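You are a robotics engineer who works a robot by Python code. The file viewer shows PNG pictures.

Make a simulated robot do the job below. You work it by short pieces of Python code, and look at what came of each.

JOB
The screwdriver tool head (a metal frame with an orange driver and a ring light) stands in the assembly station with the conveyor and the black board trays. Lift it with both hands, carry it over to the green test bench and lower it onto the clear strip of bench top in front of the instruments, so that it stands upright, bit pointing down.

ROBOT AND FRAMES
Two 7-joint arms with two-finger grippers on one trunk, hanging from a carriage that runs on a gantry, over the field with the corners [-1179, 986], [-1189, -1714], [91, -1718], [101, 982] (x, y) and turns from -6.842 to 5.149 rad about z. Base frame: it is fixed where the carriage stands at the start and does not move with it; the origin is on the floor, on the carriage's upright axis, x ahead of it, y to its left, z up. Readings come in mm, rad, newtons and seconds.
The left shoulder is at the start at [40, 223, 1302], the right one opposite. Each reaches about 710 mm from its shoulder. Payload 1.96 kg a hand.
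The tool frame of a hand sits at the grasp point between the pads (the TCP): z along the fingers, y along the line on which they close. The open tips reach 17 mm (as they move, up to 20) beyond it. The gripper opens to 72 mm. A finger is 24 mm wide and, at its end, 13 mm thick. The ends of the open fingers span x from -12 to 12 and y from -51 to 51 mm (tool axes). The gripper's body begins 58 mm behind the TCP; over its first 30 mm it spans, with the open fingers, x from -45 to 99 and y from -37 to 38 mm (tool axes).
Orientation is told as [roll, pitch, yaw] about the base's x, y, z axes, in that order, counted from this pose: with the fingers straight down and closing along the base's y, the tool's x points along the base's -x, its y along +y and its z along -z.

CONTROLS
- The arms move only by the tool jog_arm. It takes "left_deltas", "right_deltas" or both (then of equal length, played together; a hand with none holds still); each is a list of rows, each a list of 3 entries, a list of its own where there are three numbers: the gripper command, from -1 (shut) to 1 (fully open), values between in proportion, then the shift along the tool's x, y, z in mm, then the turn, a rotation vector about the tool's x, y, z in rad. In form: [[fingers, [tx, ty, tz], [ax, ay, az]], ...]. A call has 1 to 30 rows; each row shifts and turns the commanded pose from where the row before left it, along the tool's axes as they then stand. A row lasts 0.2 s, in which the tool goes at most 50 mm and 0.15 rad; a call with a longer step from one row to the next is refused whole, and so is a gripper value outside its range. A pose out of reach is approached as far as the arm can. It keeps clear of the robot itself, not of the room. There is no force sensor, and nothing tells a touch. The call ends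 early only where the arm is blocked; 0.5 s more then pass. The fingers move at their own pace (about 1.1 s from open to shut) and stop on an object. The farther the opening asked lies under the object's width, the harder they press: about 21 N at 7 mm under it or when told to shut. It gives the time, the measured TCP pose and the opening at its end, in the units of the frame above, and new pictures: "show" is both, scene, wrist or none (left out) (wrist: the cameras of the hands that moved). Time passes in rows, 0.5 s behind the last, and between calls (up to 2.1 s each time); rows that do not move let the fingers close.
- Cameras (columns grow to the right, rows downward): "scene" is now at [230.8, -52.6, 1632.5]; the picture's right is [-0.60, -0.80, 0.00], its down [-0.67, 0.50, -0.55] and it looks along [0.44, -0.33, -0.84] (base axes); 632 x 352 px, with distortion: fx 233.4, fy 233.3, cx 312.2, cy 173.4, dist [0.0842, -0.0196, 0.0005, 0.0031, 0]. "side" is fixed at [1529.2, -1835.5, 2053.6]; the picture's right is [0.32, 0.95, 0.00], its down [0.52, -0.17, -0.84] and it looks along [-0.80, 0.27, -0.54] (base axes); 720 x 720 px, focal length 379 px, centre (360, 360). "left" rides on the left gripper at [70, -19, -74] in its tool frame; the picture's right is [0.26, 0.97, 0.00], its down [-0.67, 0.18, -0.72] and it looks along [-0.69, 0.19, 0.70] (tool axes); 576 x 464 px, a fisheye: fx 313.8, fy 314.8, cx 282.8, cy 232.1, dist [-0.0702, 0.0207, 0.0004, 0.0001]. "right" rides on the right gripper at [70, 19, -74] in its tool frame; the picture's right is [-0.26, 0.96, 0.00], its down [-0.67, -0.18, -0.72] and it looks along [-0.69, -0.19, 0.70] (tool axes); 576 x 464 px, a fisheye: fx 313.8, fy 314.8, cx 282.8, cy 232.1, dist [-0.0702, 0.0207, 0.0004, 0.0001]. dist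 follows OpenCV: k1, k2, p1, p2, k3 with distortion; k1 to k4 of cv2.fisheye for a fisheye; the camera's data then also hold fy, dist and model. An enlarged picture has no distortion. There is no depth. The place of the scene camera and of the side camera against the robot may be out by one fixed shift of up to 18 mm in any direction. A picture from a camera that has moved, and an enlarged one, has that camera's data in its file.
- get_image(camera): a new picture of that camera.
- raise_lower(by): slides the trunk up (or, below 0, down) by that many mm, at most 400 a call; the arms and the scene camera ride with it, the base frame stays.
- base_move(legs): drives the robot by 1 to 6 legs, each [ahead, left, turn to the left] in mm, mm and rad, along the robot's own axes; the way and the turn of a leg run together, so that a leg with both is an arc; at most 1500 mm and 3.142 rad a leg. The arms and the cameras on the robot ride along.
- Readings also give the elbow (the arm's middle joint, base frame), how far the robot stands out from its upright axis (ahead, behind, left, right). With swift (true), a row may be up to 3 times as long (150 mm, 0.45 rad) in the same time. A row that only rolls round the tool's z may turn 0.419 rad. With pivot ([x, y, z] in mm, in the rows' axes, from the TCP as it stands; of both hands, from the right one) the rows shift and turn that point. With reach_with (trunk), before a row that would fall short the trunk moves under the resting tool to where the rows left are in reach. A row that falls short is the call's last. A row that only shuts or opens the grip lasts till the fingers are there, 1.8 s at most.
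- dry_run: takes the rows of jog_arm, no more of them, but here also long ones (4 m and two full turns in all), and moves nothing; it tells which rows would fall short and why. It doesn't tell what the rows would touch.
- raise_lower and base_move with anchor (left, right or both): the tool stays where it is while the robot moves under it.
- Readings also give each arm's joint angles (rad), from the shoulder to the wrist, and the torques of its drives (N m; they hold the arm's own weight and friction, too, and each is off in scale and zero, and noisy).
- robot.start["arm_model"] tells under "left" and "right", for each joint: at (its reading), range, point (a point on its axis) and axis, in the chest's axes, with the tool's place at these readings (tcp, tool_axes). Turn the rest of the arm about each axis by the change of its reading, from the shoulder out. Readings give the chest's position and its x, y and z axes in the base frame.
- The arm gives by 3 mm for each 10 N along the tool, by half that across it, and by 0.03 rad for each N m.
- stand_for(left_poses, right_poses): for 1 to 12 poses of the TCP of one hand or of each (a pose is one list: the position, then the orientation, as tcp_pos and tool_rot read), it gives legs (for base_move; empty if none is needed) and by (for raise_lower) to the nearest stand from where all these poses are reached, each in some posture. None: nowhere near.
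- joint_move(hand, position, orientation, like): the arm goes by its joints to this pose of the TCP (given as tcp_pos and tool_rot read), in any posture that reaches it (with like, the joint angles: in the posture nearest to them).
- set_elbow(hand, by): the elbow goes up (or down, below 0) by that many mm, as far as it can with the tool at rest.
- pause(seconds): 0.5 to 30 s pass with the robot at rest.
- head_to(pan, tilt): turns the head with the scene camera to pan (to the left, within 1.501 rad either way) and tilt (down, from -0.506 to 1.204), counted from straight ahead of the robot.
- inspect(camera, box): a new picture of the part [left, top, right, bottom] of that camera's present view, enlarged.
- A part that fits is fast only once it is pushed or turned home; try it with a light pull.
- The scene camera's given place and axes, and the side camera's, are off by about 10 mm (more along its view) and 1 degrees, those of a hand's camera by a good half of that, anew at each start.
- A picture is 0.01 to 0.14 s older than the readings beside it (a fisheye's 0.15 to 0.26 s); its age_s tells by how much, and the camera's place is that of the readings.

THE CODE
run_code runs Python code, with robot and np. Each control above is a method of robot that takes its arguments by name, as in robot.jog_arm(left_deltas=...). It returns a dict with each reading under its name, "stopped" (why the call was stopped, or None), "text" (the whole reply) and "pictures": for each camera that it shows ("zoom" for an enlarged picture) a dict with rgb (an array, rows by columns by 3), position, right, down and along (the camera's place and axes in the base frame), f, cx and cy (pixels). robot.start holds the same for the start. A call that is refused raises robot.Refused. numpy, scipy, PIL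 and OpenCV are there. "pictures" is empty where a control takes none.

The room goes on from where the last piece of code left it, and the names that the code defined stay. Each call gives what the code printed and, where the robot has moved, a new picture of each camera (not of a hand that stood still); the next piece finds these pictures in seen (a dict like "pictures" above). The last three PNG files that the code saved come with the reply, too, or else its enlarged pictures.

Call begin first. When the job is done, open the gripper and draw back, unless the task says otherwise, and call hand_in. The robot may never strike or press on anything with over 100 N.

Request:
begin()

```text
The code runs in /workdir/runs/start0.
time: 0.0
left_tcp_pos: [367.9, -18.7, 1264.9]
left_tool_rot: [0.002, -0.001, 0.002]
left_width: 72.2
left_joint angles: [2.613, -0.188, 0.867, 1.435, 0.705, -1.122, 0.194]
left_joint torques: [14.56, 5.04, 0.64, -7.4, 0.01, -0.02, 0.04]
left_elbow: [185.4, 154.0, 1511.5]
right_tcp_pos: [303.6, -284.9, 1187.4]
right_tool_rot: [0.0, -0.002, 0.001]
right_width: 71.9
right_joint angles: [2.916, -0.106, -0.354, 2.262, -0.23, -0.689, -0.178]
right_joint torques: [8.94, -0.55, -0.86, -4.2, -0.03, -0.04, 0.04]
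right_elbow: [122.0, -206.4, 1549.3]
trunk travel left (down, up): [-625.0, 215.0]
robot x, y, heading: [1.3, -0.8, 0.0]
stands out: [413.0, 94.0, 282.0, 336.0]
chest position: [0.6, 0.2, 1302.1]
chest axes: [[1.0, 0.0, 0.0], [0.0, 1.0, 0.0], [0.0, 0.0, 1.0]]
head pan, tilt: [-0.639, 0.993]
at 0 s; pictures: scene, right, left, side
```

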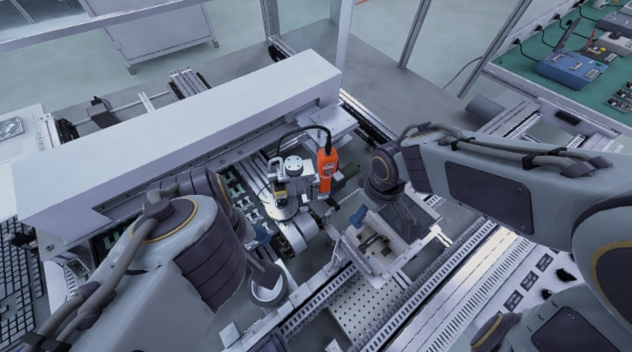

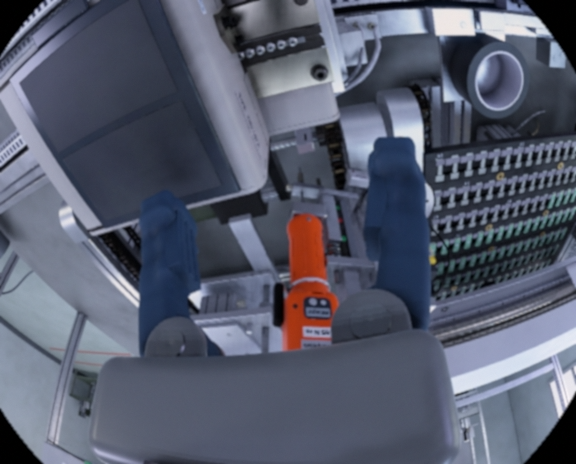

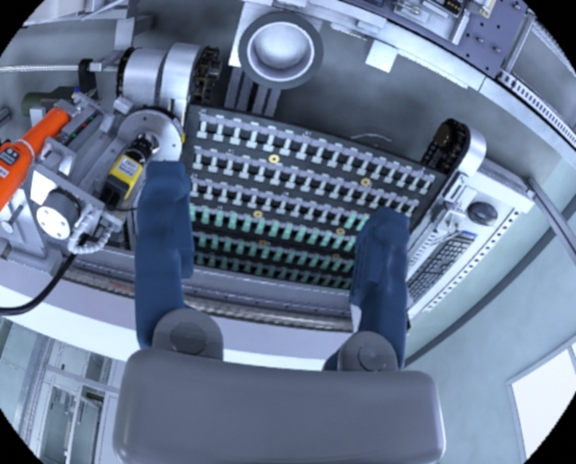

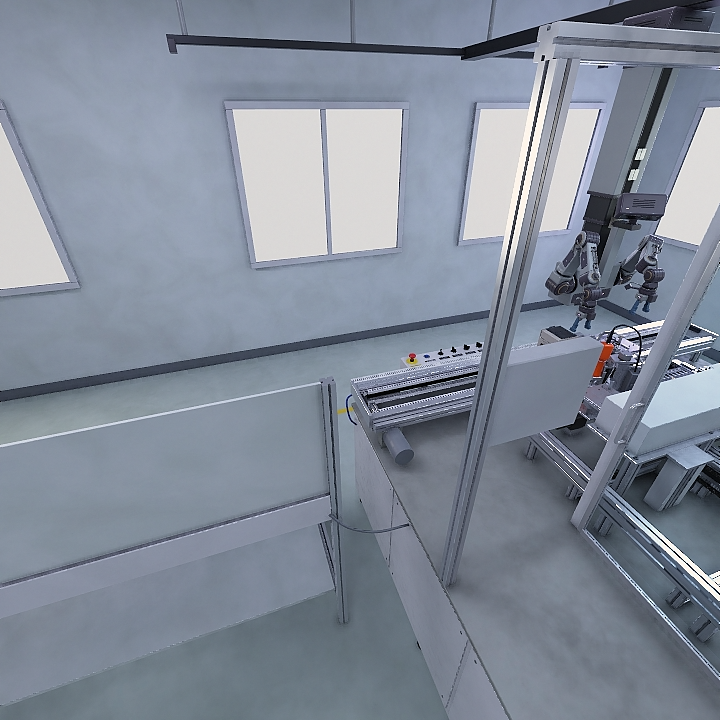

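```python
import json
from PIL import Image
print({k:v for k,v in robot.start.items() if k not in('pictures','text')})
for k,p in robot.start['pictures'].items(): print(k,{a:b for a,b in p.items() if a!='rgb'})
r=robot.inspect(camera='scene',box=[240,110,380,260])
print({a:b for a,b in r['pictures']['zoom'].items() if a!='rgb'})
Image.fromarray(r['pictures']['zoom']['rgb']).save('a.png')
r=robot.inspect(camera='side',box=[540,280,700,440])
Image.fromarray(r['pictures']['zoom']['rgb']).save('b.png')
r=robot.inspect(camera='left',box=[0,60,240,320])
Image.fromarray(r['pictures']['zoom']['rgb']).save('c.png')
```

```text
{'stopped': None, 'time': 0.0, 'left_tcp_pos': [367.9, -18.7, 1264.9], 'left_tool_rot': [0.002, -0.001, 0.002], 'left_width': 72.2, 'left_joint angles': [2.613, -0.188, 0.867, 1.435, 0.705, -1.122, 0.194], 'left_joint torques': [14.56, 5.04, 0.64, -7.4, 0.01, -0.02, 0.04], 'left_elbow': [185.4, 154.0, 1511.5], 'right_tcp_pos': [303.6, -284.9, 1187.4], 'right_tool_rot': [0.0, -0.002, 0.001], 'right_width': 71.9, 'right_joint angles': [2.916, -0.106, -0.354, 2.262, -0.23, -0.689, -0.178], 'right_joint torques': [8.94, -0.55, -0.86, -4.2, -0.03, -0.04, 0.04], 'right_elbow': [122.0, -206.4, 1549.3], 'trunk travel left (down, up)': [-625.0, 215.0], 'robot x, y, heading': [1.3, -0.8, 0.0], 'stands out': [413.0, 94.0, 282.0, 336.0], 'chest position': [0.6, 0.2, 1302.1], 'chest axes': [[1.0, 0.0, 0.0], [0.0, 1.0, 0.0], [0.0, 0.0, 1.0]], 'head pan, tilt': [-0.639, 0.993], 'arm_model': {'left': {'at': [2.61276, -0.1878, 0.8683, 1.43553, 0.70476, -1.12207, 0.19426], 'range': [[-1.15192, 2.96706], [-0.40143, 2.56563], [-2.56563, 2.56563], [0.03491, 2.51327], [-1.46608, 1.46608], [-2.00713, 2.00713], [-3.00197, 3.00197]], 'point': [[40.0, 157.9, 0.0], [40.0, 222.7, 0.0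], [78.8, 208.1, 66.3], [182.7, 153.2, 208.6], [306.4, -5.8, 166.2], [367.7, -17.9, 136.1], [367.7, -17.9, 81.1]], 'axis': [[0.0, -1.0, 0.0], [-0.8634, 0.0, 0.5046], [-0.4957, 0.1867, -0.8482], [0.7198, 0.6348, -0.281], [0.4256, -0.0838, 0.901], [-0.193, -0.9812, -0.0001], [0.0, -0.0001, 1.0]], 'slides': [False, False, False, False, False, False, False], 'tcp': [367.7, -17.8, -36.9], 'tool_axes': [[-1.0, -0.0001, 0.0], [-0.0001, 1.0, 0.0001], [0.0, 0.0001, -1.0]]}, 'right': {'at': [2.91645, -0.10681, -0.35517, 2.26125, -0.22986, -0.69028, -0.17872], 'range': [[-1.15192, 2.96706], [-0.40143, 2.56563], [-2.56563, 2.56563], [0.03491, 2.51327], [-1.46608, 1.46608], [-2.00713, 2.00713], [-3.00197, 3.00197]], 'point': [[40.0, -157.9, 0.0], [40.0, -222.7, 0.0], [57.4, -214.4, 75.8], [123.4, -204.5, 247.8], [260.7, -276.6, 112.3], [304.2, -284.4, 58.8], [304.2, -284.4, 3.8]], 'axis': [[0.0, -1.0, 0.0], [0.9748, 0.0, -0.2232], [0.222, 0.1065, 0.9692], [0.3167, 0.9323, -0.175], [-0.7584, 0.1381, -0.6369], [-0.1786, -0.9839, -0.0006], [0.0004, 0.0006, -1.0]], 'slides': [False, False, False, False, False, False, False], 'tcp': [304.3, -284.3, -114.2], 'tool_axes': [[-1.0, 0.0008, -0.0004], [0.0008, 1.0, 0.0006], [0.0004, 0.0006, -1.0]]}}}
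scene {'position': array([ 230.8,  -52.6, 1632.5]), 'right': array([-0.5967, -0.8025,  0.    ]), 'down': array([-0.6721,  0.4998, -0.5464]), 'along': array([ 0.4384, -0.326 , -0.8375]), 'f': 233.4, 'cx': 312.2, 'cy': 173.4, 'fy': 233.3, 'dist': array([ 0.0842, -0.0196,  0.0005,  0.0031,  0.    ]), 'model': 'radial', 'age_s': 0.04}
right {'position': array([ 236.4, -265.4, 1260.6]), 'right': array([ 2.625e-01,  9.650e-01, -5.000e-04]), 'down': array([ 0.6737, -0.1829,  0.716 ]), 'along': array([ 0.6908, -0.1882, -0.6981]), 'f': 313.8, 'cx': 282.8, 'cy': 232.1, 'fy': 314.8, 'dist': array([-0.0702,  0.0207,  0.0004,  0.0001]), 'model': 'fisheye', 'age_s': 0.204}
left {'position': array([ 297.6,  -37.5, 1338.8]), 'right': array([-2.634e-01,  9.647e-01, -8.000e-04]), 'down': array([0.6739, 0.1847, 0.7153]), 'along': array([ 0.6903,  0.1878, -0.6988]), 'f': 313.8, 'cx': 282.8, 'cy': 232.1, 'fy': 314.8, 'dist': array([-0.0702,  0.0207,  0.0004,  0.0001]), 'model': 'fisheye', 'age_s': 0.232}
side {'position': array([ 1529.2, -1835.5,  2053.6]), 'right': array([0.3191, 0.9477, 0.    ]), 'down': array([ 0.516 , -0.1737, -0.8388]), 'along': array([-0.795 ,  0.2676, -0.5444]), 'f': 379.2, 'cx': 360.0, 'cy': 360.0, 'age_s': 0.107}
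{'position': array([ 230.8,  -52.6, 1632.5]), 'right': array([-0.5967, -0.8025,  0.    ]), 'down': array([-0.6721,  0.4998, -0.5464]), 'along': array([ 0.4384, -0.326 , -0.8375]), 'f': 551.1, 'cx': 321.5, 'cy': 148.8, 'age_s': 0.04}
at 0 s; pictures: a.png, b.png, c.png
```

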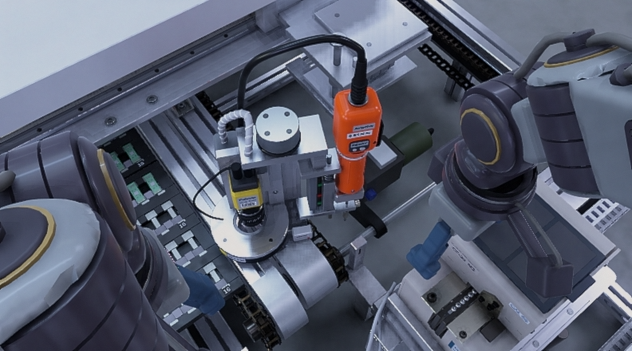

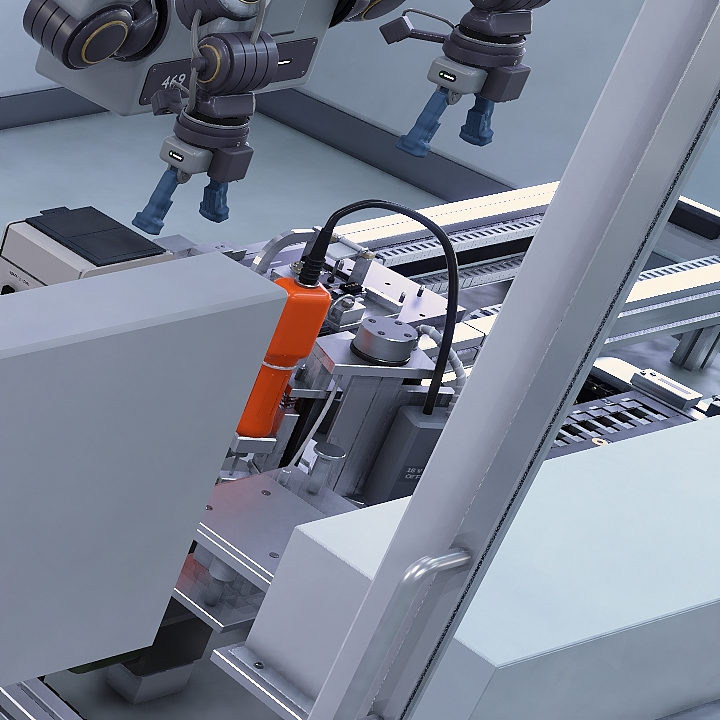

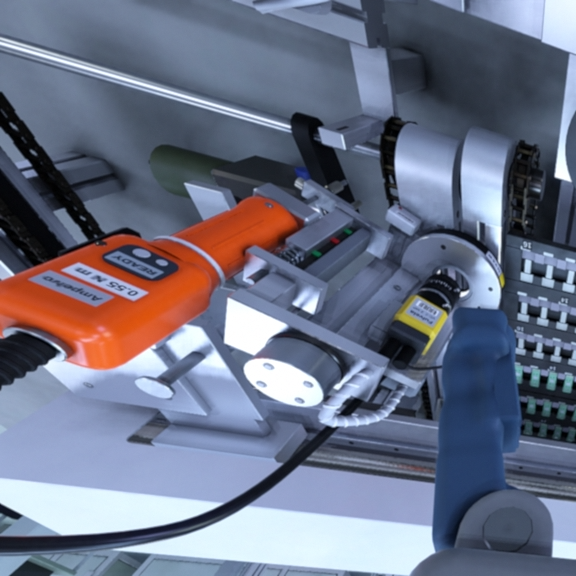

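```python
import cv2, pickle
from scipy.spatial.transform import Rotation as Rot
np.set_printoptions(precision=3,suppress=True,linewidth=160)
P={}
def keep(name,p):
    P[name]=p; return p
for k,p in robot.start['pictures'].items(): keep('s_'+k,p)
def K(p): return np.array([[p['f'],0,p['cx']],[0,p.get('fy',p['f']),p['cy']],[0,0,1.]])
def Rc(p): return np.array([p['right'],p['down'],p['along']]).T
def ray(p,uv):
    if isinstance(p,str): p=P[p]
    pt=np.array([[uv]],float)
    m=p.get('model')
    if m=='fisheye': n=cv2.fisheye.undistortPoints(pt,K(p),np.array(p['dist'],float))[0,0]
    elif m=='radial': n=cv2.undistortPoints(pt,K(p),np.array(p['dist'],float))[0,0]
    else: n=np.array([(uv[0]-p['cx'])/p['f'],(uv[1]-p['cy'])/p.get('fy',p['f'])])
    d=Rc(p)@np.array([n[0],n[1],1.]); return np.array(p['position'],float),d/np.linalg.norm(d)
def proj(p,X):
    if isinstance(p,str): p=P[p]
    X=np.atleast_2d(np.array(X,float)); c=(X-p['position'])@Rc(p)
    m=p.get('model')
    if m=='fisheye':
        r=np.hypot(c[:,0],c[:,1]); th=np.arctan2(r,c[:,2]); k=p['dist']
        td=th*(1+k[0]*th**2+k[1]*th**4+k[2]*th**6+k[3]*th**8)
        return np.c_[p['f']*td*c[:,0]/r+p['cx'],p['fy']*td*c[:,1]/r+p['cy']]
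    if m=='radial': return cv2.projectPoints(c,np.zeros(3),np.zeros(3),K(p),np.array(p['dist'],float))[0][:,0]
    return np.c_[p['f']*c[:,0]/c[:,2]+p['cx'],p.get('fy',p['f'])*c[:,1]/c[:,2]+p['cy']]
def tri(*obs):
    A=np.zeros((3,3));b=np.zeros(3);rs=[]
    for p,uv in obs:
        o,d=ray(p,uv);M=np.eye(3)-np.outer(d,d);A+=M;b+=M@o;rs.append((o,M))
    X=np.linalg.solve(A,b)
    return X,np.array([np.linalg.norm(M@(X-o)) for o,M in rs])
def onz(p,uv,z):
    o,d=ray(p,uv); return o+d*(z-o[2])/d[2]
def onax(p,uv,ax,v):
    o,d=ray(p,uv); return o+d*(v-o[ax])/d[ax]
def save(p,fn,scale=1):
    if isinstance(p,str): p=P[p]
    im=Image.fromarray(p['rgb'])
    if scale!=1: im=im.resize((int(im.width*scale),int(im.height*scale)),Image.LANCZOS)
    im.save(fn)
def zoom(cam,box,name,show=True):
    p=robot.inspect(camera=cam,box=[int(b) for b in box])['pictures']['zoom']; keep(name,p)
    if show: save(p,name+'.png')
    return p
S={}
def upd(r):
    S.update({k:v for k,v in r.items() if k not in('pictures','text')})
    if r.get('stopped'): print('STOPPED',r['stopped'])
    return r
upd(robot.start)
zoom('scene',[240,110,380,260],'z0',False);zoom('side',[540,280,700,440],'z1',False);zoom('left',[0,60,240,320],'z2',False)
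r=upd(robot.head_to(pan=-1.5,tilt=0.6)); keep('h1',r['pictures']['scene']); save('h1','h1.png',2)
print(r['text'])
r=upd(robot.head_to(pan=0,tilt=0.3)); keep('h2',r['pictures']['scene']); save('h2','h2.png',2)
r=upd(robot.head_to(pan=1.2,tilt=0.5)); keep('h3',r['pictures']['scene']); save('h3','h3.png',2)
```

```text
time: 1.6
left_tcp_pos: [367.9, -18.7, 1264.9]
left_tool_rot: [0.002, -0.001, 0.002]
left_width: 72.2
left_joint angles: [2.613, -0.188, 0.867, 1.435, 0.705, -1.122, 0.194]
left_joint torques: [15.01, 5.03, 0.48, -6.87, -0.02, -0.01, 0.05]
left_elbow: [185.4, 154.0, 1511.5]
right_tcp_pos: [303.6, -284.9, 1187.4]
right_tool_rot: [0.0, -0.002, 0.001]
right_width: 71.9
right_joint angles: [2.916, -0.106, -0.354, 2.262, -0.23, -0.691, -0.178]
right_joint torques: [8.79, -0.79, -1.16, -4.17, -0.02, -0.06, 0.02]
right_elbow: [122.0, -206.4, 1549.3]
trunk travel left (down, up): [-625.0, 215.0]
robot x, y, heading: [1.3, -0.8, 0.0]
stands out: [413.0, 94.0, 282.0, 336.0]
chest position: [0.6, 0.2, 1302.1]
chest axes: [[1.0, 0.0, 0.0], [0.0, 1.0, 0.0], [0.0, 0.0, 1.0]]
head pan, tilt: [-1.499, 0.6]
at 5 s; pictures: scene, side, h1.png, h2.png, h3.png
```

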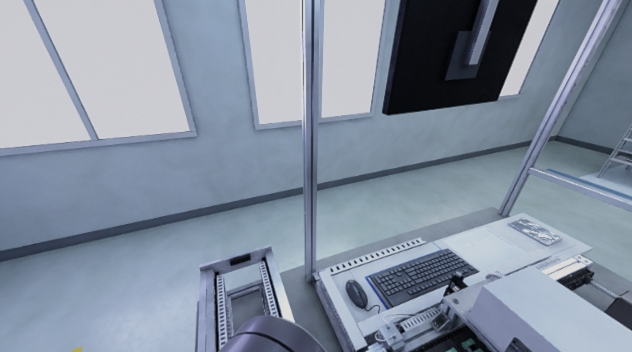

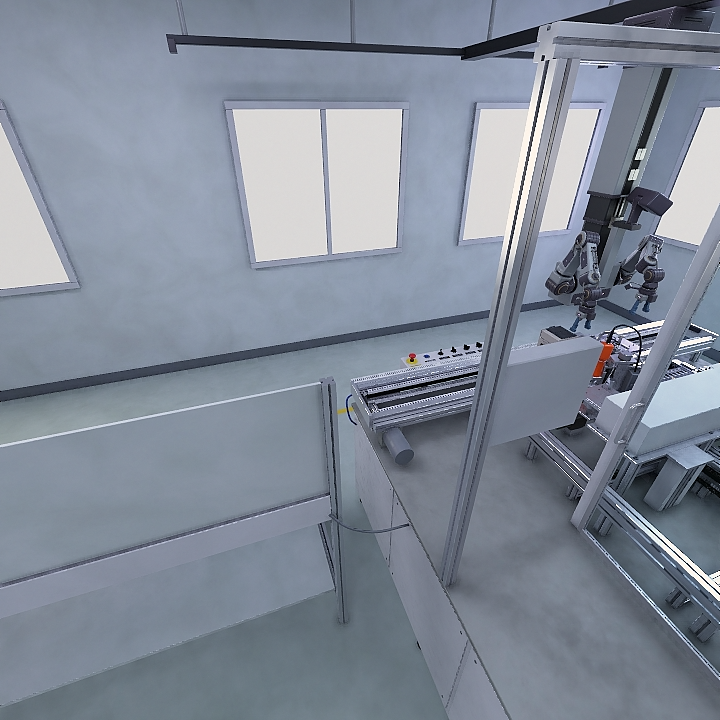

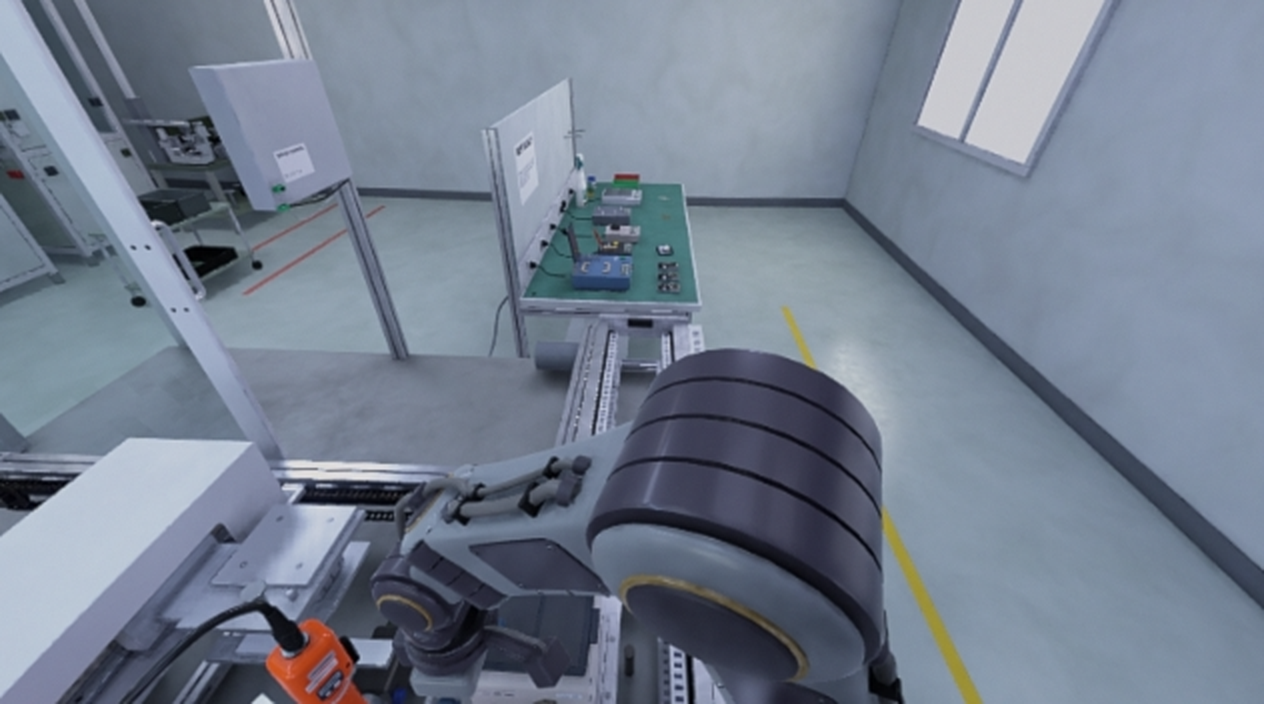

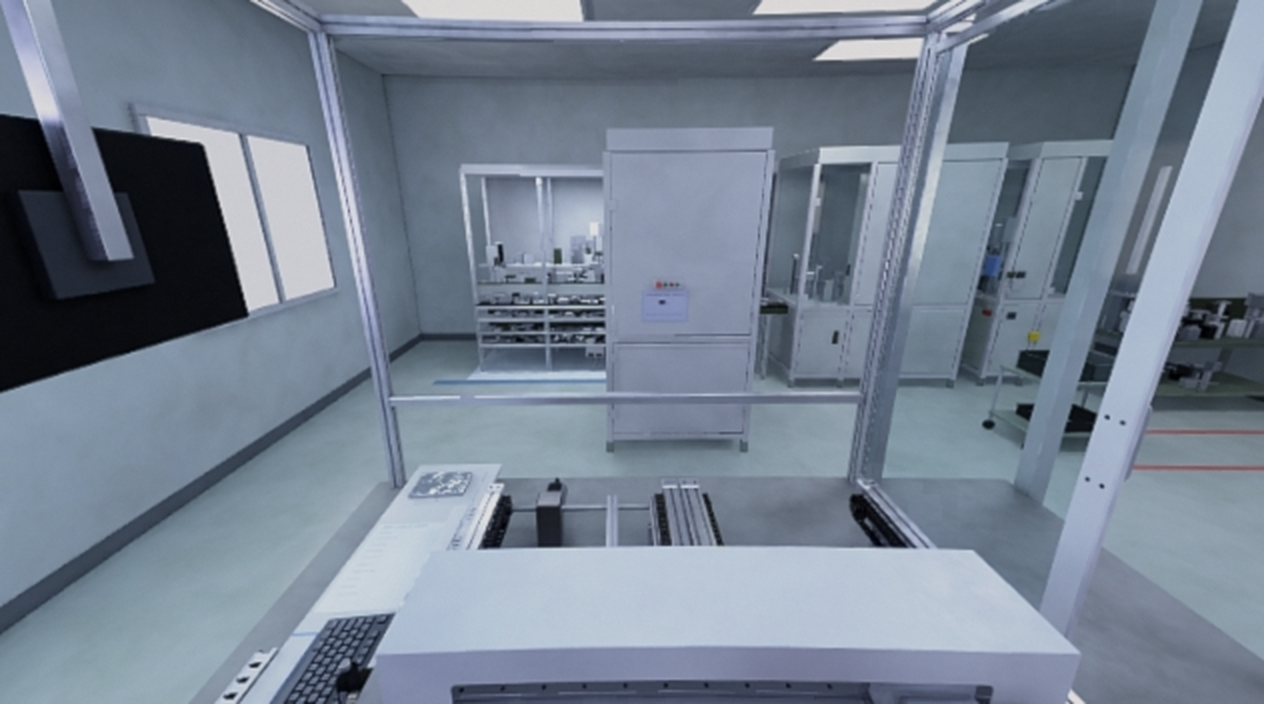

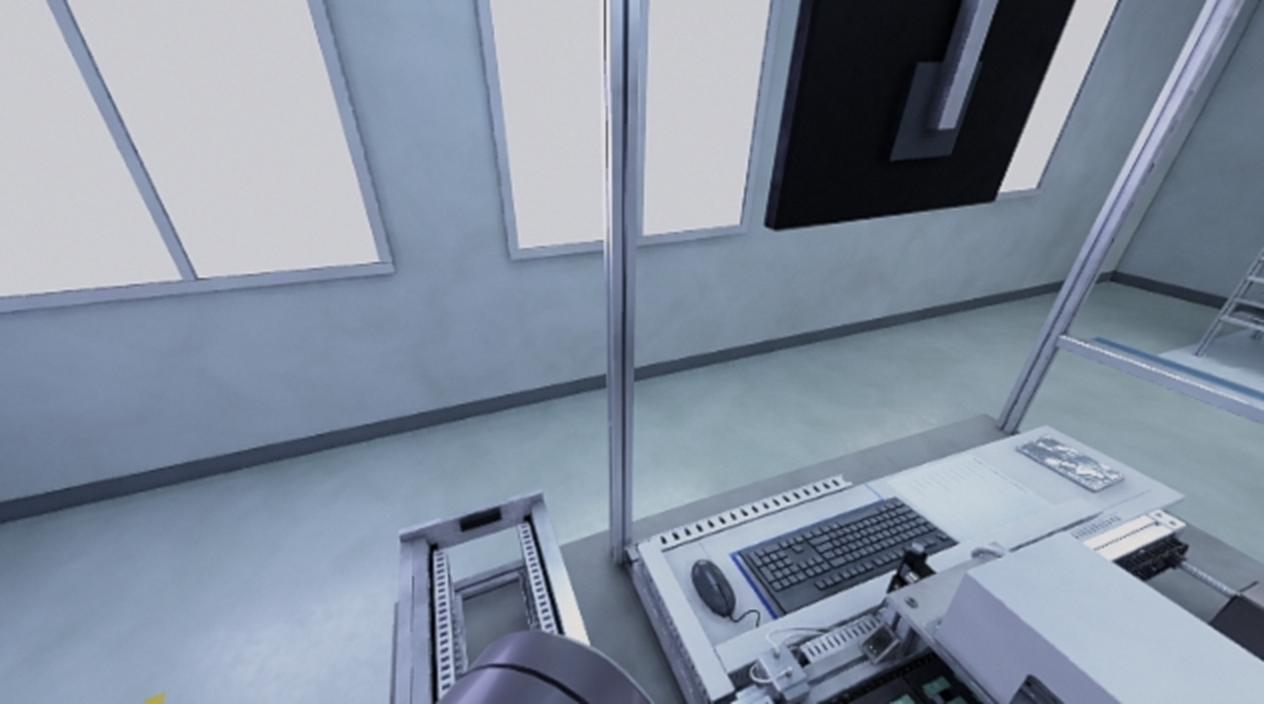

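```python
print('flange',tri(('z0',(277,124)),('z1',(388,328)),('z2',(284,382))))
print('driver top',tri(('z0',(358,100)),('z1',(310,283)),('z2',(45,340))))
print('ring',tri(('z0',(251,228)),('z2',(450,280))))
print('yellow label',tri(('z0',(247,203)),('z2',(421,316))))
print('label .55',tri(('z0',(360,135)),('z2',(105,282))))
r=upd(robot.head_to(pan=-1.5,tilt=0.6)); keep('h1',r['pictures']['scene'])
zoom('scene',[250,70,380,170],'b1')
r=upd(robot.head_to(pan=-0.6,tilt=1.1)); keep('h4',r['pictures']['scene'])
p=zoom('scene',[255,110,365,230],'z3',False); save(p,'z3.png',2)
p=zoom('right',[200,130,440,360],'z4',False); save(p,'z4.png',1.5)
```

```text
flange (array([ 535.399, -226.494, 1148.389]), array([5.88 , 4.212, 2.942]))
driver top (array([ 486.99 , -295.709, 1186.689]), array([4.779, 2.536, 3.061]))
ring (array([ 512.988, -157.503, 1009.194]), array([2.873, 2.873]))
yellow label (array([ 512.266, -159.843, 1074.5  ]), array([2.736, 2.736]))
label .55 (array([ 463.647, -278.327, 1163.008]), array([2.839, 2.839]))
at 10 s; pictures: scene, side, b1.png, z3.png, z4.png
```

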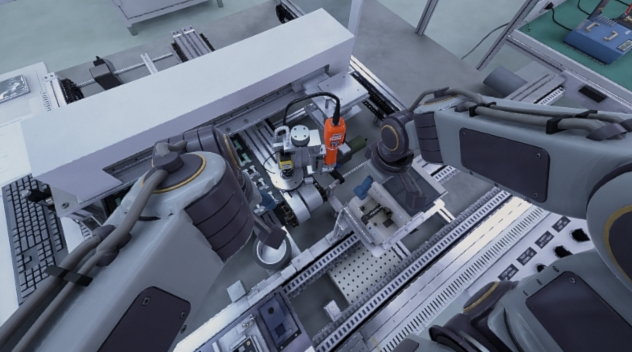

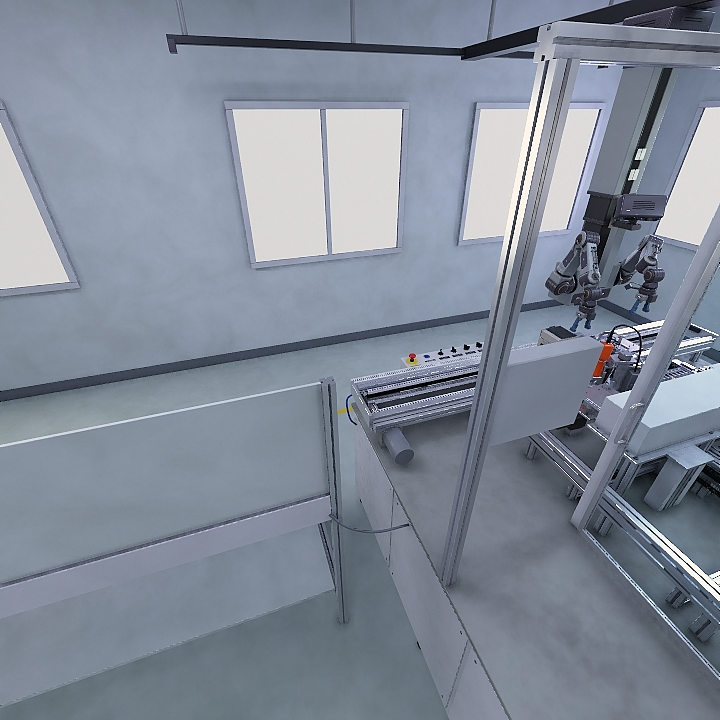

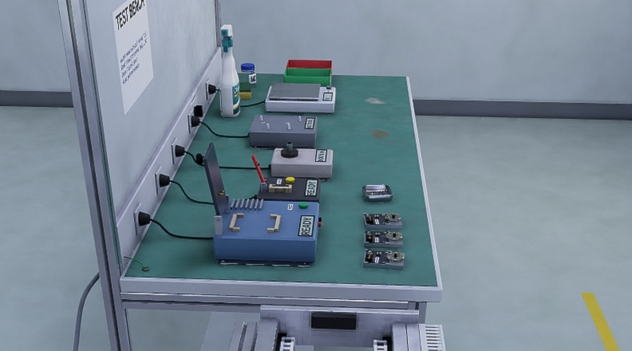

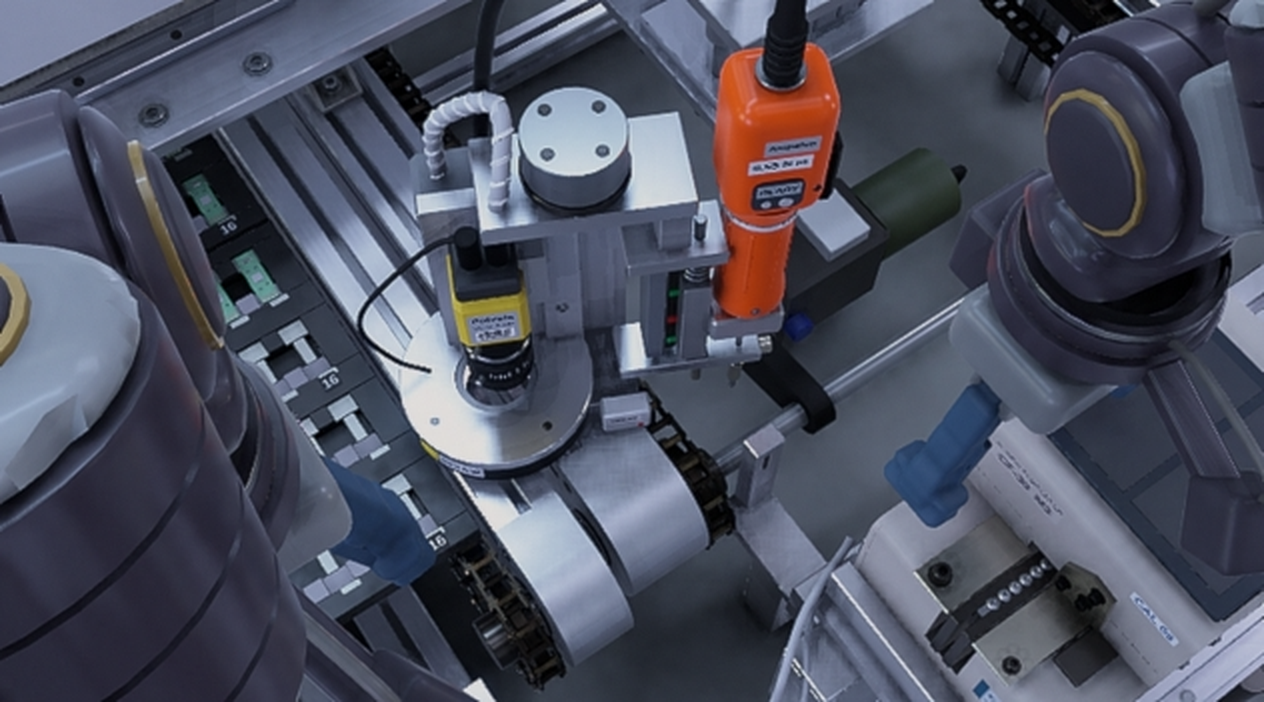

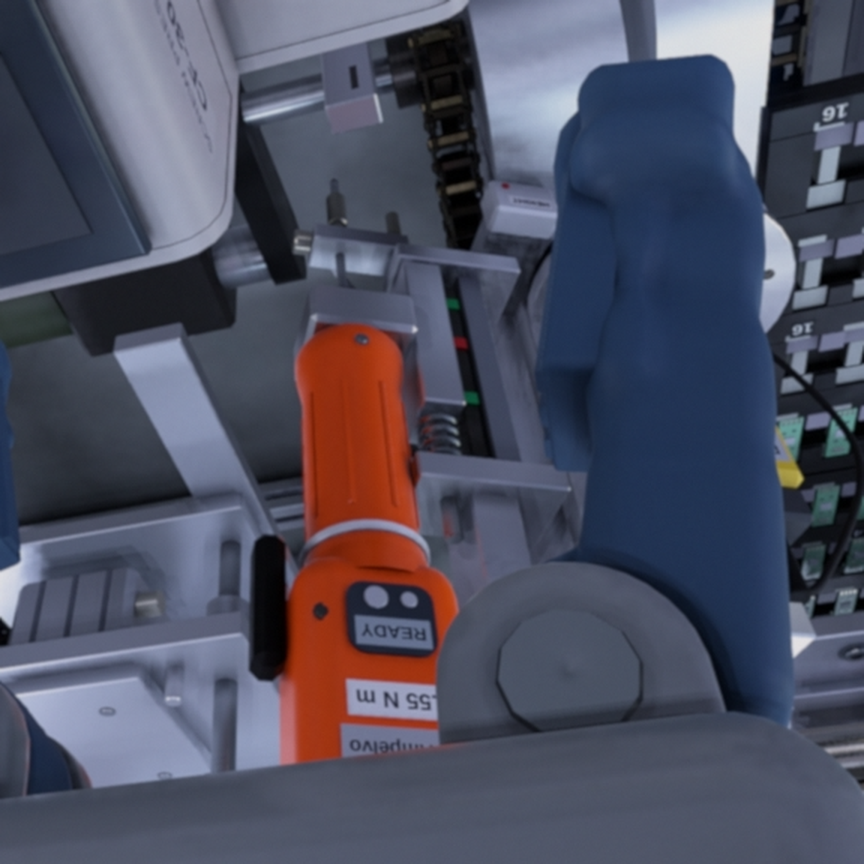

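```python
print(tri(('h1',(245,65)),('s_side',(328,380))))
print(tri(('h1',(258,150)),('s_side',(333,500))))
print(P['h1']['position'])
for z in (750,800,850,900):
    print(z,[onz('b1',uv,z).round() for uv in [(122,278),(440,286),(408,76),(385,258),(377,192),(318,262),(318,135),(335,108)]])
r=upd(robot.head_to(pan=-1.5,tilt=0.6))
zoom('scene',[245,55,285,115],'b2')
r=upd(robot.head_to(pan=-0.6,tilt=1.1))
zoom('side',[575,315,665,405],'z5')
zoom('left',[60,100,230,270],'z6')
```

```text
(array([  678.321, -1639.688,  1411.572]), array([10.068, 10.068]))
(array([  664.853, -1633.31 ,   844.17 ]), array([22.298, 22.298]))
[ 168.3 -115.5 1673.2]
750 [array([  717., -1783.,   750.]), array([  -16., -1797.,   750.]), array([    7., -3519.,   750.]), array([  108., -1928.,   750.]), array([  128., -2333.,   750.]), array([  269., -1895.,   750.]), array([  323., -2797.,   750.]), array([  280., -3087.,   750.])]
800 [array([  687., -1693.,   800.]), array([   -6., -1706.,   800.]), array([   16., -3334.,   800.]), array([  112., -1830.,   800.]), array([  131., -2213.,   800.]), array([  263., -1799.,   800.]), array([  315., -2651.,   800.]), array([  274., -2926.,   800.])]
850 [array([  657., -1602.,   850.]), array([    4., -1615.,   850.]), array([   25., -3150.,   850.]), array([  115., -1731.,   850.]), array([  133., -2092.,   850.]), array([  258., -1703.,   850.]), array([  306., -2506.,   850.]), array([  268., -2765.,   850.])]
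900 [array([  628., -1512.,   900.]), array([   14., -1524.,   900.]), array([   33., -2966.,   900.]), array([  118., -1633.,   900.]), array([  135., -1972.,   900.]), array([  252., -1606.,   900.]), array([  298., -2361.,   900.]), array([  262., -2604.,   900.])]
at 13 s; pictures: scene, side, b2.png, z5.png, z6.png
```

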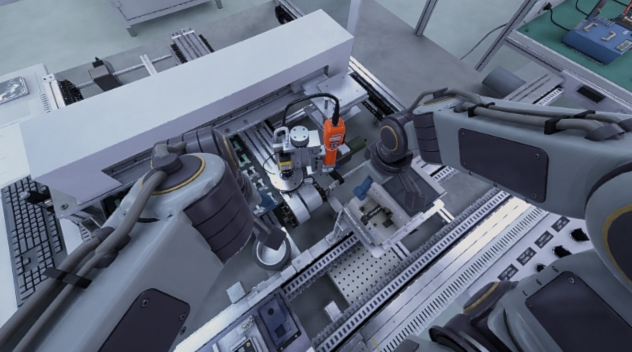

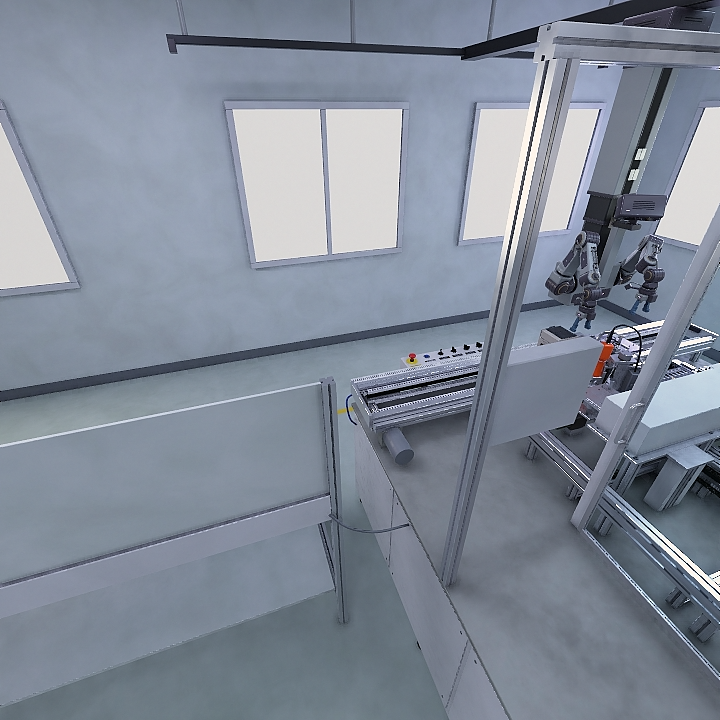

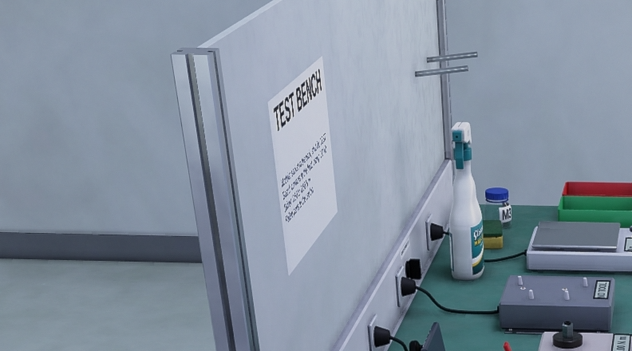

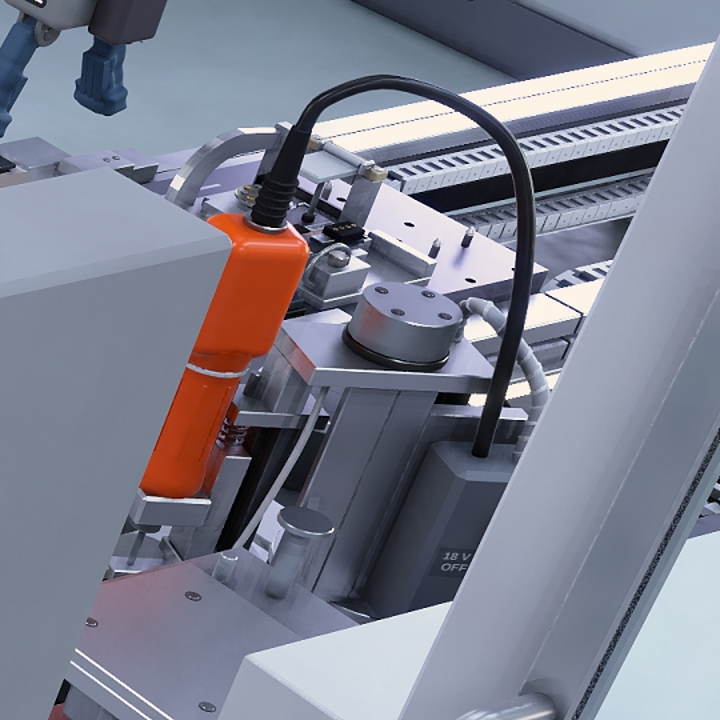

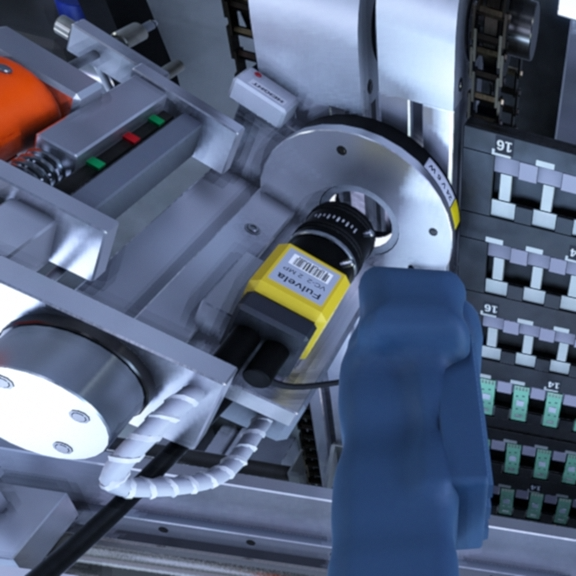

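```python
print('post',tri(('h1',(200,178)),('s_side',(447,585))))
print('white post',tri(('h1',(136,230)),('s_side',(578,525))))
print('box corner',tri(('h1',(97,34)),('s_side',(603,343))))
print('estop?',onz('s_side',(412,356),950))
print('beam corner', tri(('z1',(293,527)),('h1',(124,221))))
print('cable top',tri(('z5',(385,80)),('z3',(246,0))))
r=upd(robot.raise_lower(by=200)); print(r['text'])
r=upd(robot.head_to(pan=-1.5,tilt=0.0)); keep('h5',r['pictures']['scene']); save('h5','h5.png',2)
r=upd(robot.head_to(pan=-0.6,tilt=1.1)); keep('h6',r['pictures']['scene']); 
p=zoom('scene',[250,120,360,230],'z7',False); save(p,'z7.png',2)
```

```text
post (array([ 1011.769, -1356.75 ,   751.214]), array([2.413, 2.413]))
white post (array([1018.433, -834.368,  832.146]), array([14.036, 14.036]))
box corner (array([  968.561, -1025.809,  1589.811]), array([1.903, 1.903]))
estop? [  -30.083 -1012.483   950.   ]
beam corner (array([ 756.962, -589.973, 1152.411]), array([4.01, 4.01]))
cable top (array([ 487.929, -200.436, 1264.324]), array([34.026, 34.026]))
time: 15.9
left_tcp_pos: [367.0, -17.9, 1464.6]
left_tool_rot: [0.002, -0.001, 0.002]
left_width: 72.2
left_joint angles: [2.615, -0.188, 0.866, 1.435, 0.7, -1.126, 0.195]
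left_joint torques: [14.87, 4.8, 0.72, -7.58, -0.05, -0.02, 0.06]
left_elbow: [181.6, 153.6, 1711.8]
right_tcp_pos: [304.3, -283.8, 1386.8]
right_tool_rot: [0.002, -0.002, 0.001]
right_width: 71.9
right_joint angles: [2.92, -0.106, -0.354, 2.26, -0.229, -0.695, -0.18]
right_joint torques: [9.5, -1.35, -1.03, -4.34, -0.07, -0.16, 0.03]
right_elbow: [125.9, -205.3, 1747.8]
trunk travel left (down, up): [-825.0, 15.0]
robot x, y, heading: [1.3, -0.8, 0.0]
stands out: [413.0, 94.0, 282.0, 336.0]
chest position: [-0.3, -0.6, 1499.9]
chest axes: [[1.0, 0.0, 0.0], [0.0, 1.0, 0.0], [0.0, 0.0, 1.0]]
head pan, tilt: [-0.602, 1.098]
at 19 s; pictures: scene, right, left, side, h5.png, z7.png
```

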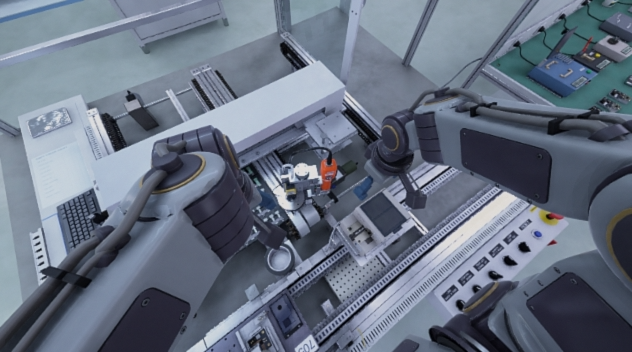

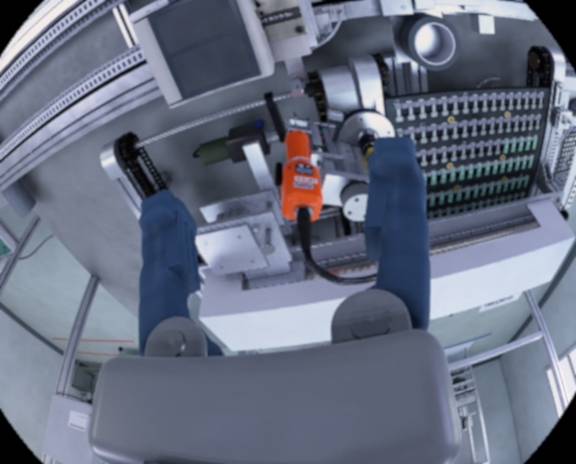

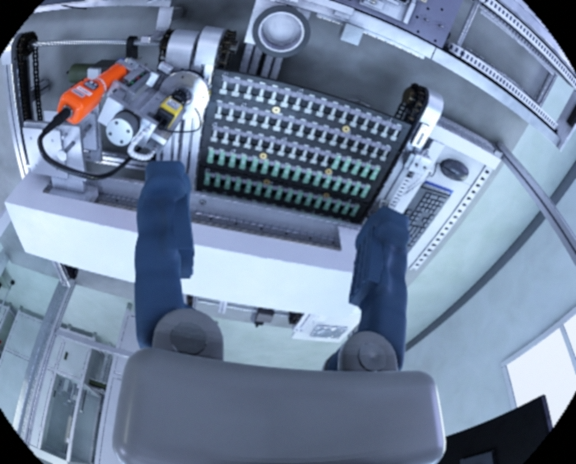

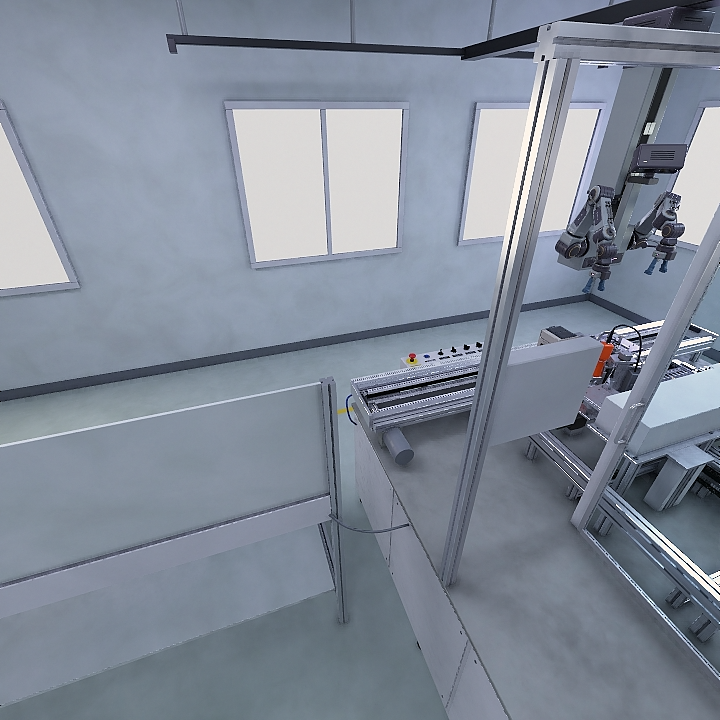

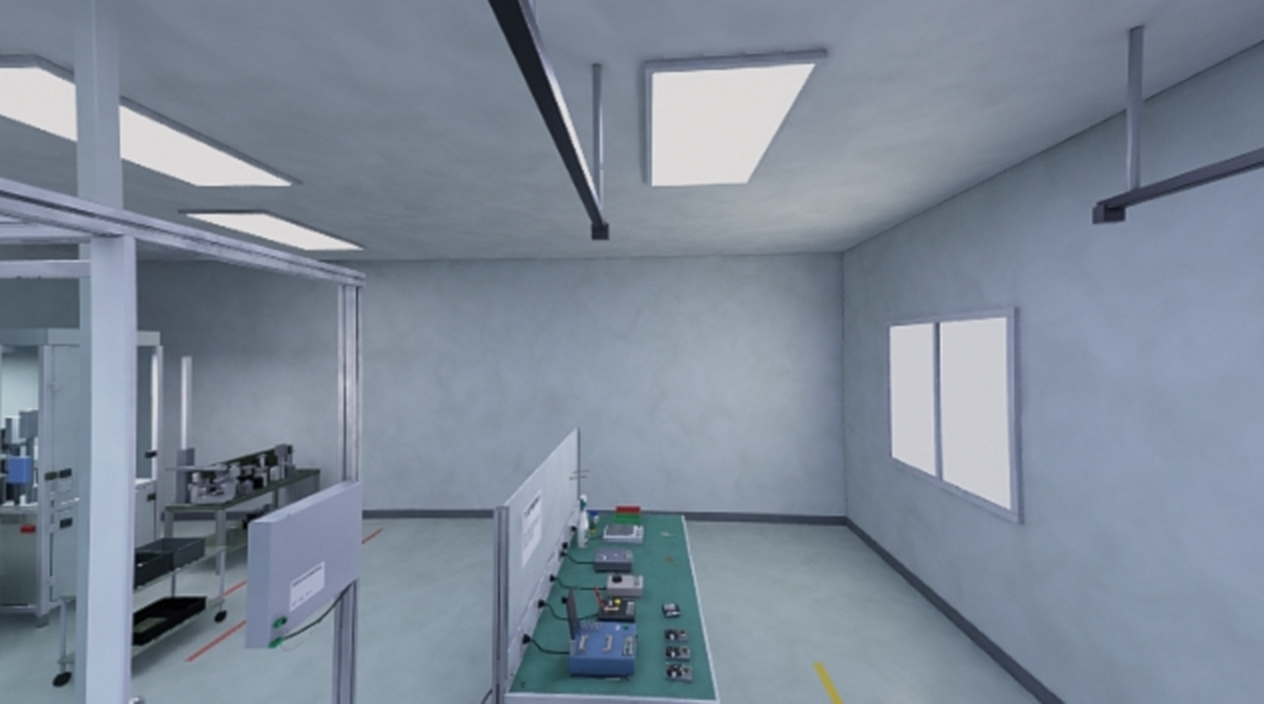

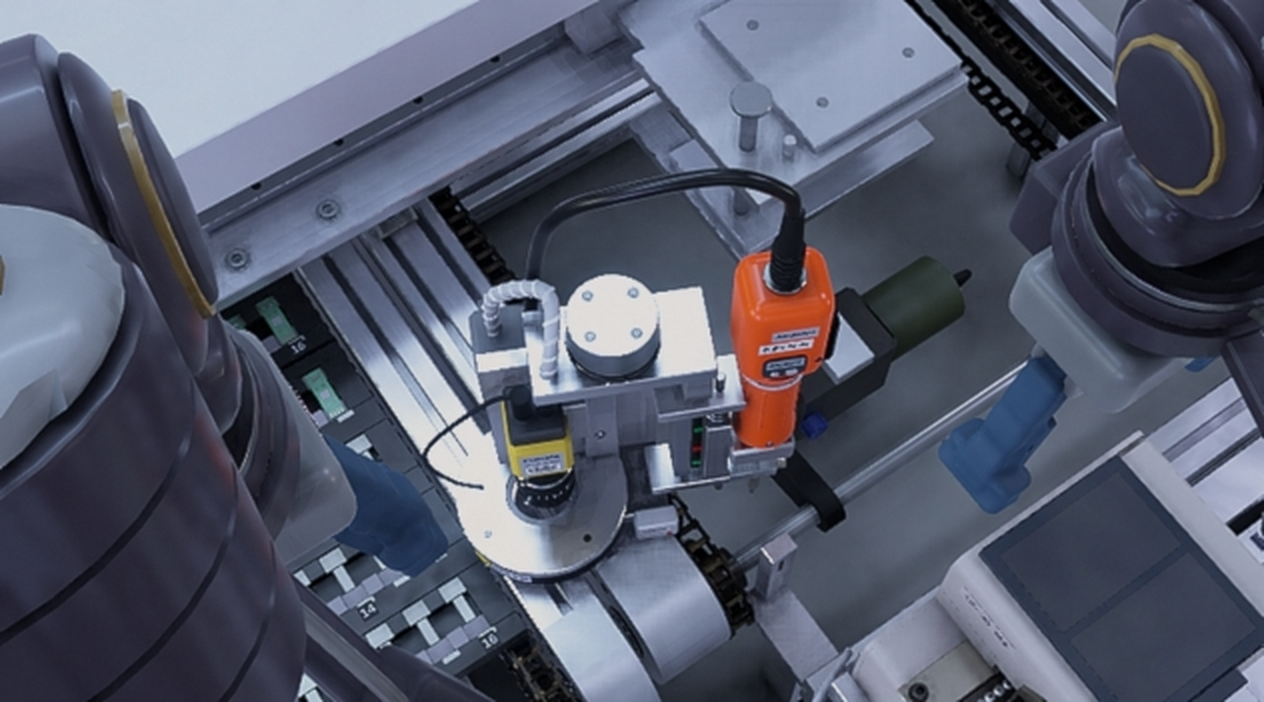

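```python
def pose(): return np.array(S['robot x, y, heading'])
def drive_to(x,y,h,**kw):
    x0,y0,h0=pose()
    dx,dy=x-x0,y-y0; dh=h-h0
    a=dx*np.cos(h0)+dy*np.sin(h0); l=-dx*np.sin(h0)+dy*np.cos(h0)
    legs=[]
    n=int(np.ceil(np.hypot(a,l)/1450))
    if np.hypot(a,l)>0.5: legs+=[[float(a/n),float(l/n),0.]]*n
    if abs(dh)>0.002: legs.append([0.,0.,float(dh)])
    r=upd(robot.base_move(legs=legs,**kw)); print('base',S['robot x, y, heading'],'t',S['time']); return r
r=drive_to(0,-1100,-np.pi/2)
r=upd(robot.head_to(pan=0,tilt=0.9)); keep('h7',r['pictures']['scene']); save('h7','h7.png',2)
r=drive_to(60,-1650,-np.pi/2); keep('h8',r['pictures']['scene']); save('h8','h8.png',2)
print(r['text'])
```

```text
base [-8.2, -1105.9, -1.58] t 28.8
base [60.8, -1654.4, -1.568] t 33.5
time: 33.5
left_tcp_pos: [43.8, -2023.0, 1464.9]
left_tool_rot: [0.002, 0.0, -1.567]
left_width: 72.2
left_joint angles: [2.615, -0.188, 0.866, 1.433, 0.7, -1.126, 0.195]
left_joint torques: [15.28, 5.17, 0.76, -6.96, -0.03, 0.08, 0.07]
left_elbow: [214.4, -1835.7, 1709.9]
right_tcp_pos: [-222.9, -1959.6, 1387.4]
right_tool_rot: [-0.002, 0.0, -1.566]
right_width: 71.9
right_joint angles: [2.92, -0.106, -0.354, 2.26, -0.229, -0.695, -0.178]
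right_joint torques: [8.93, -0.98, -1.05, -4.21, -0.06, 0.04, -0.01]
right_elbow: [-144.6, -1776.8, 1748.5]
trunk travel left (down, up): [-824.0, 16.0]
robot x, y, heading: [60.8, -1654.4, -1.568]
stands out: [413.0, 94.0, 282.0, 336.0]
chest position: [60.2, -1654.7, 1500.1]
chest axes: [[0.0036, -1.0, -0.0002], [1.0, 0.0036, 0.0], [0.0, -0.0002, 1.0]]
head pan, tilt: [0.0, 0.901]
at 34 s; pictures: scene, right, left, side, h7.png, h8.png
```

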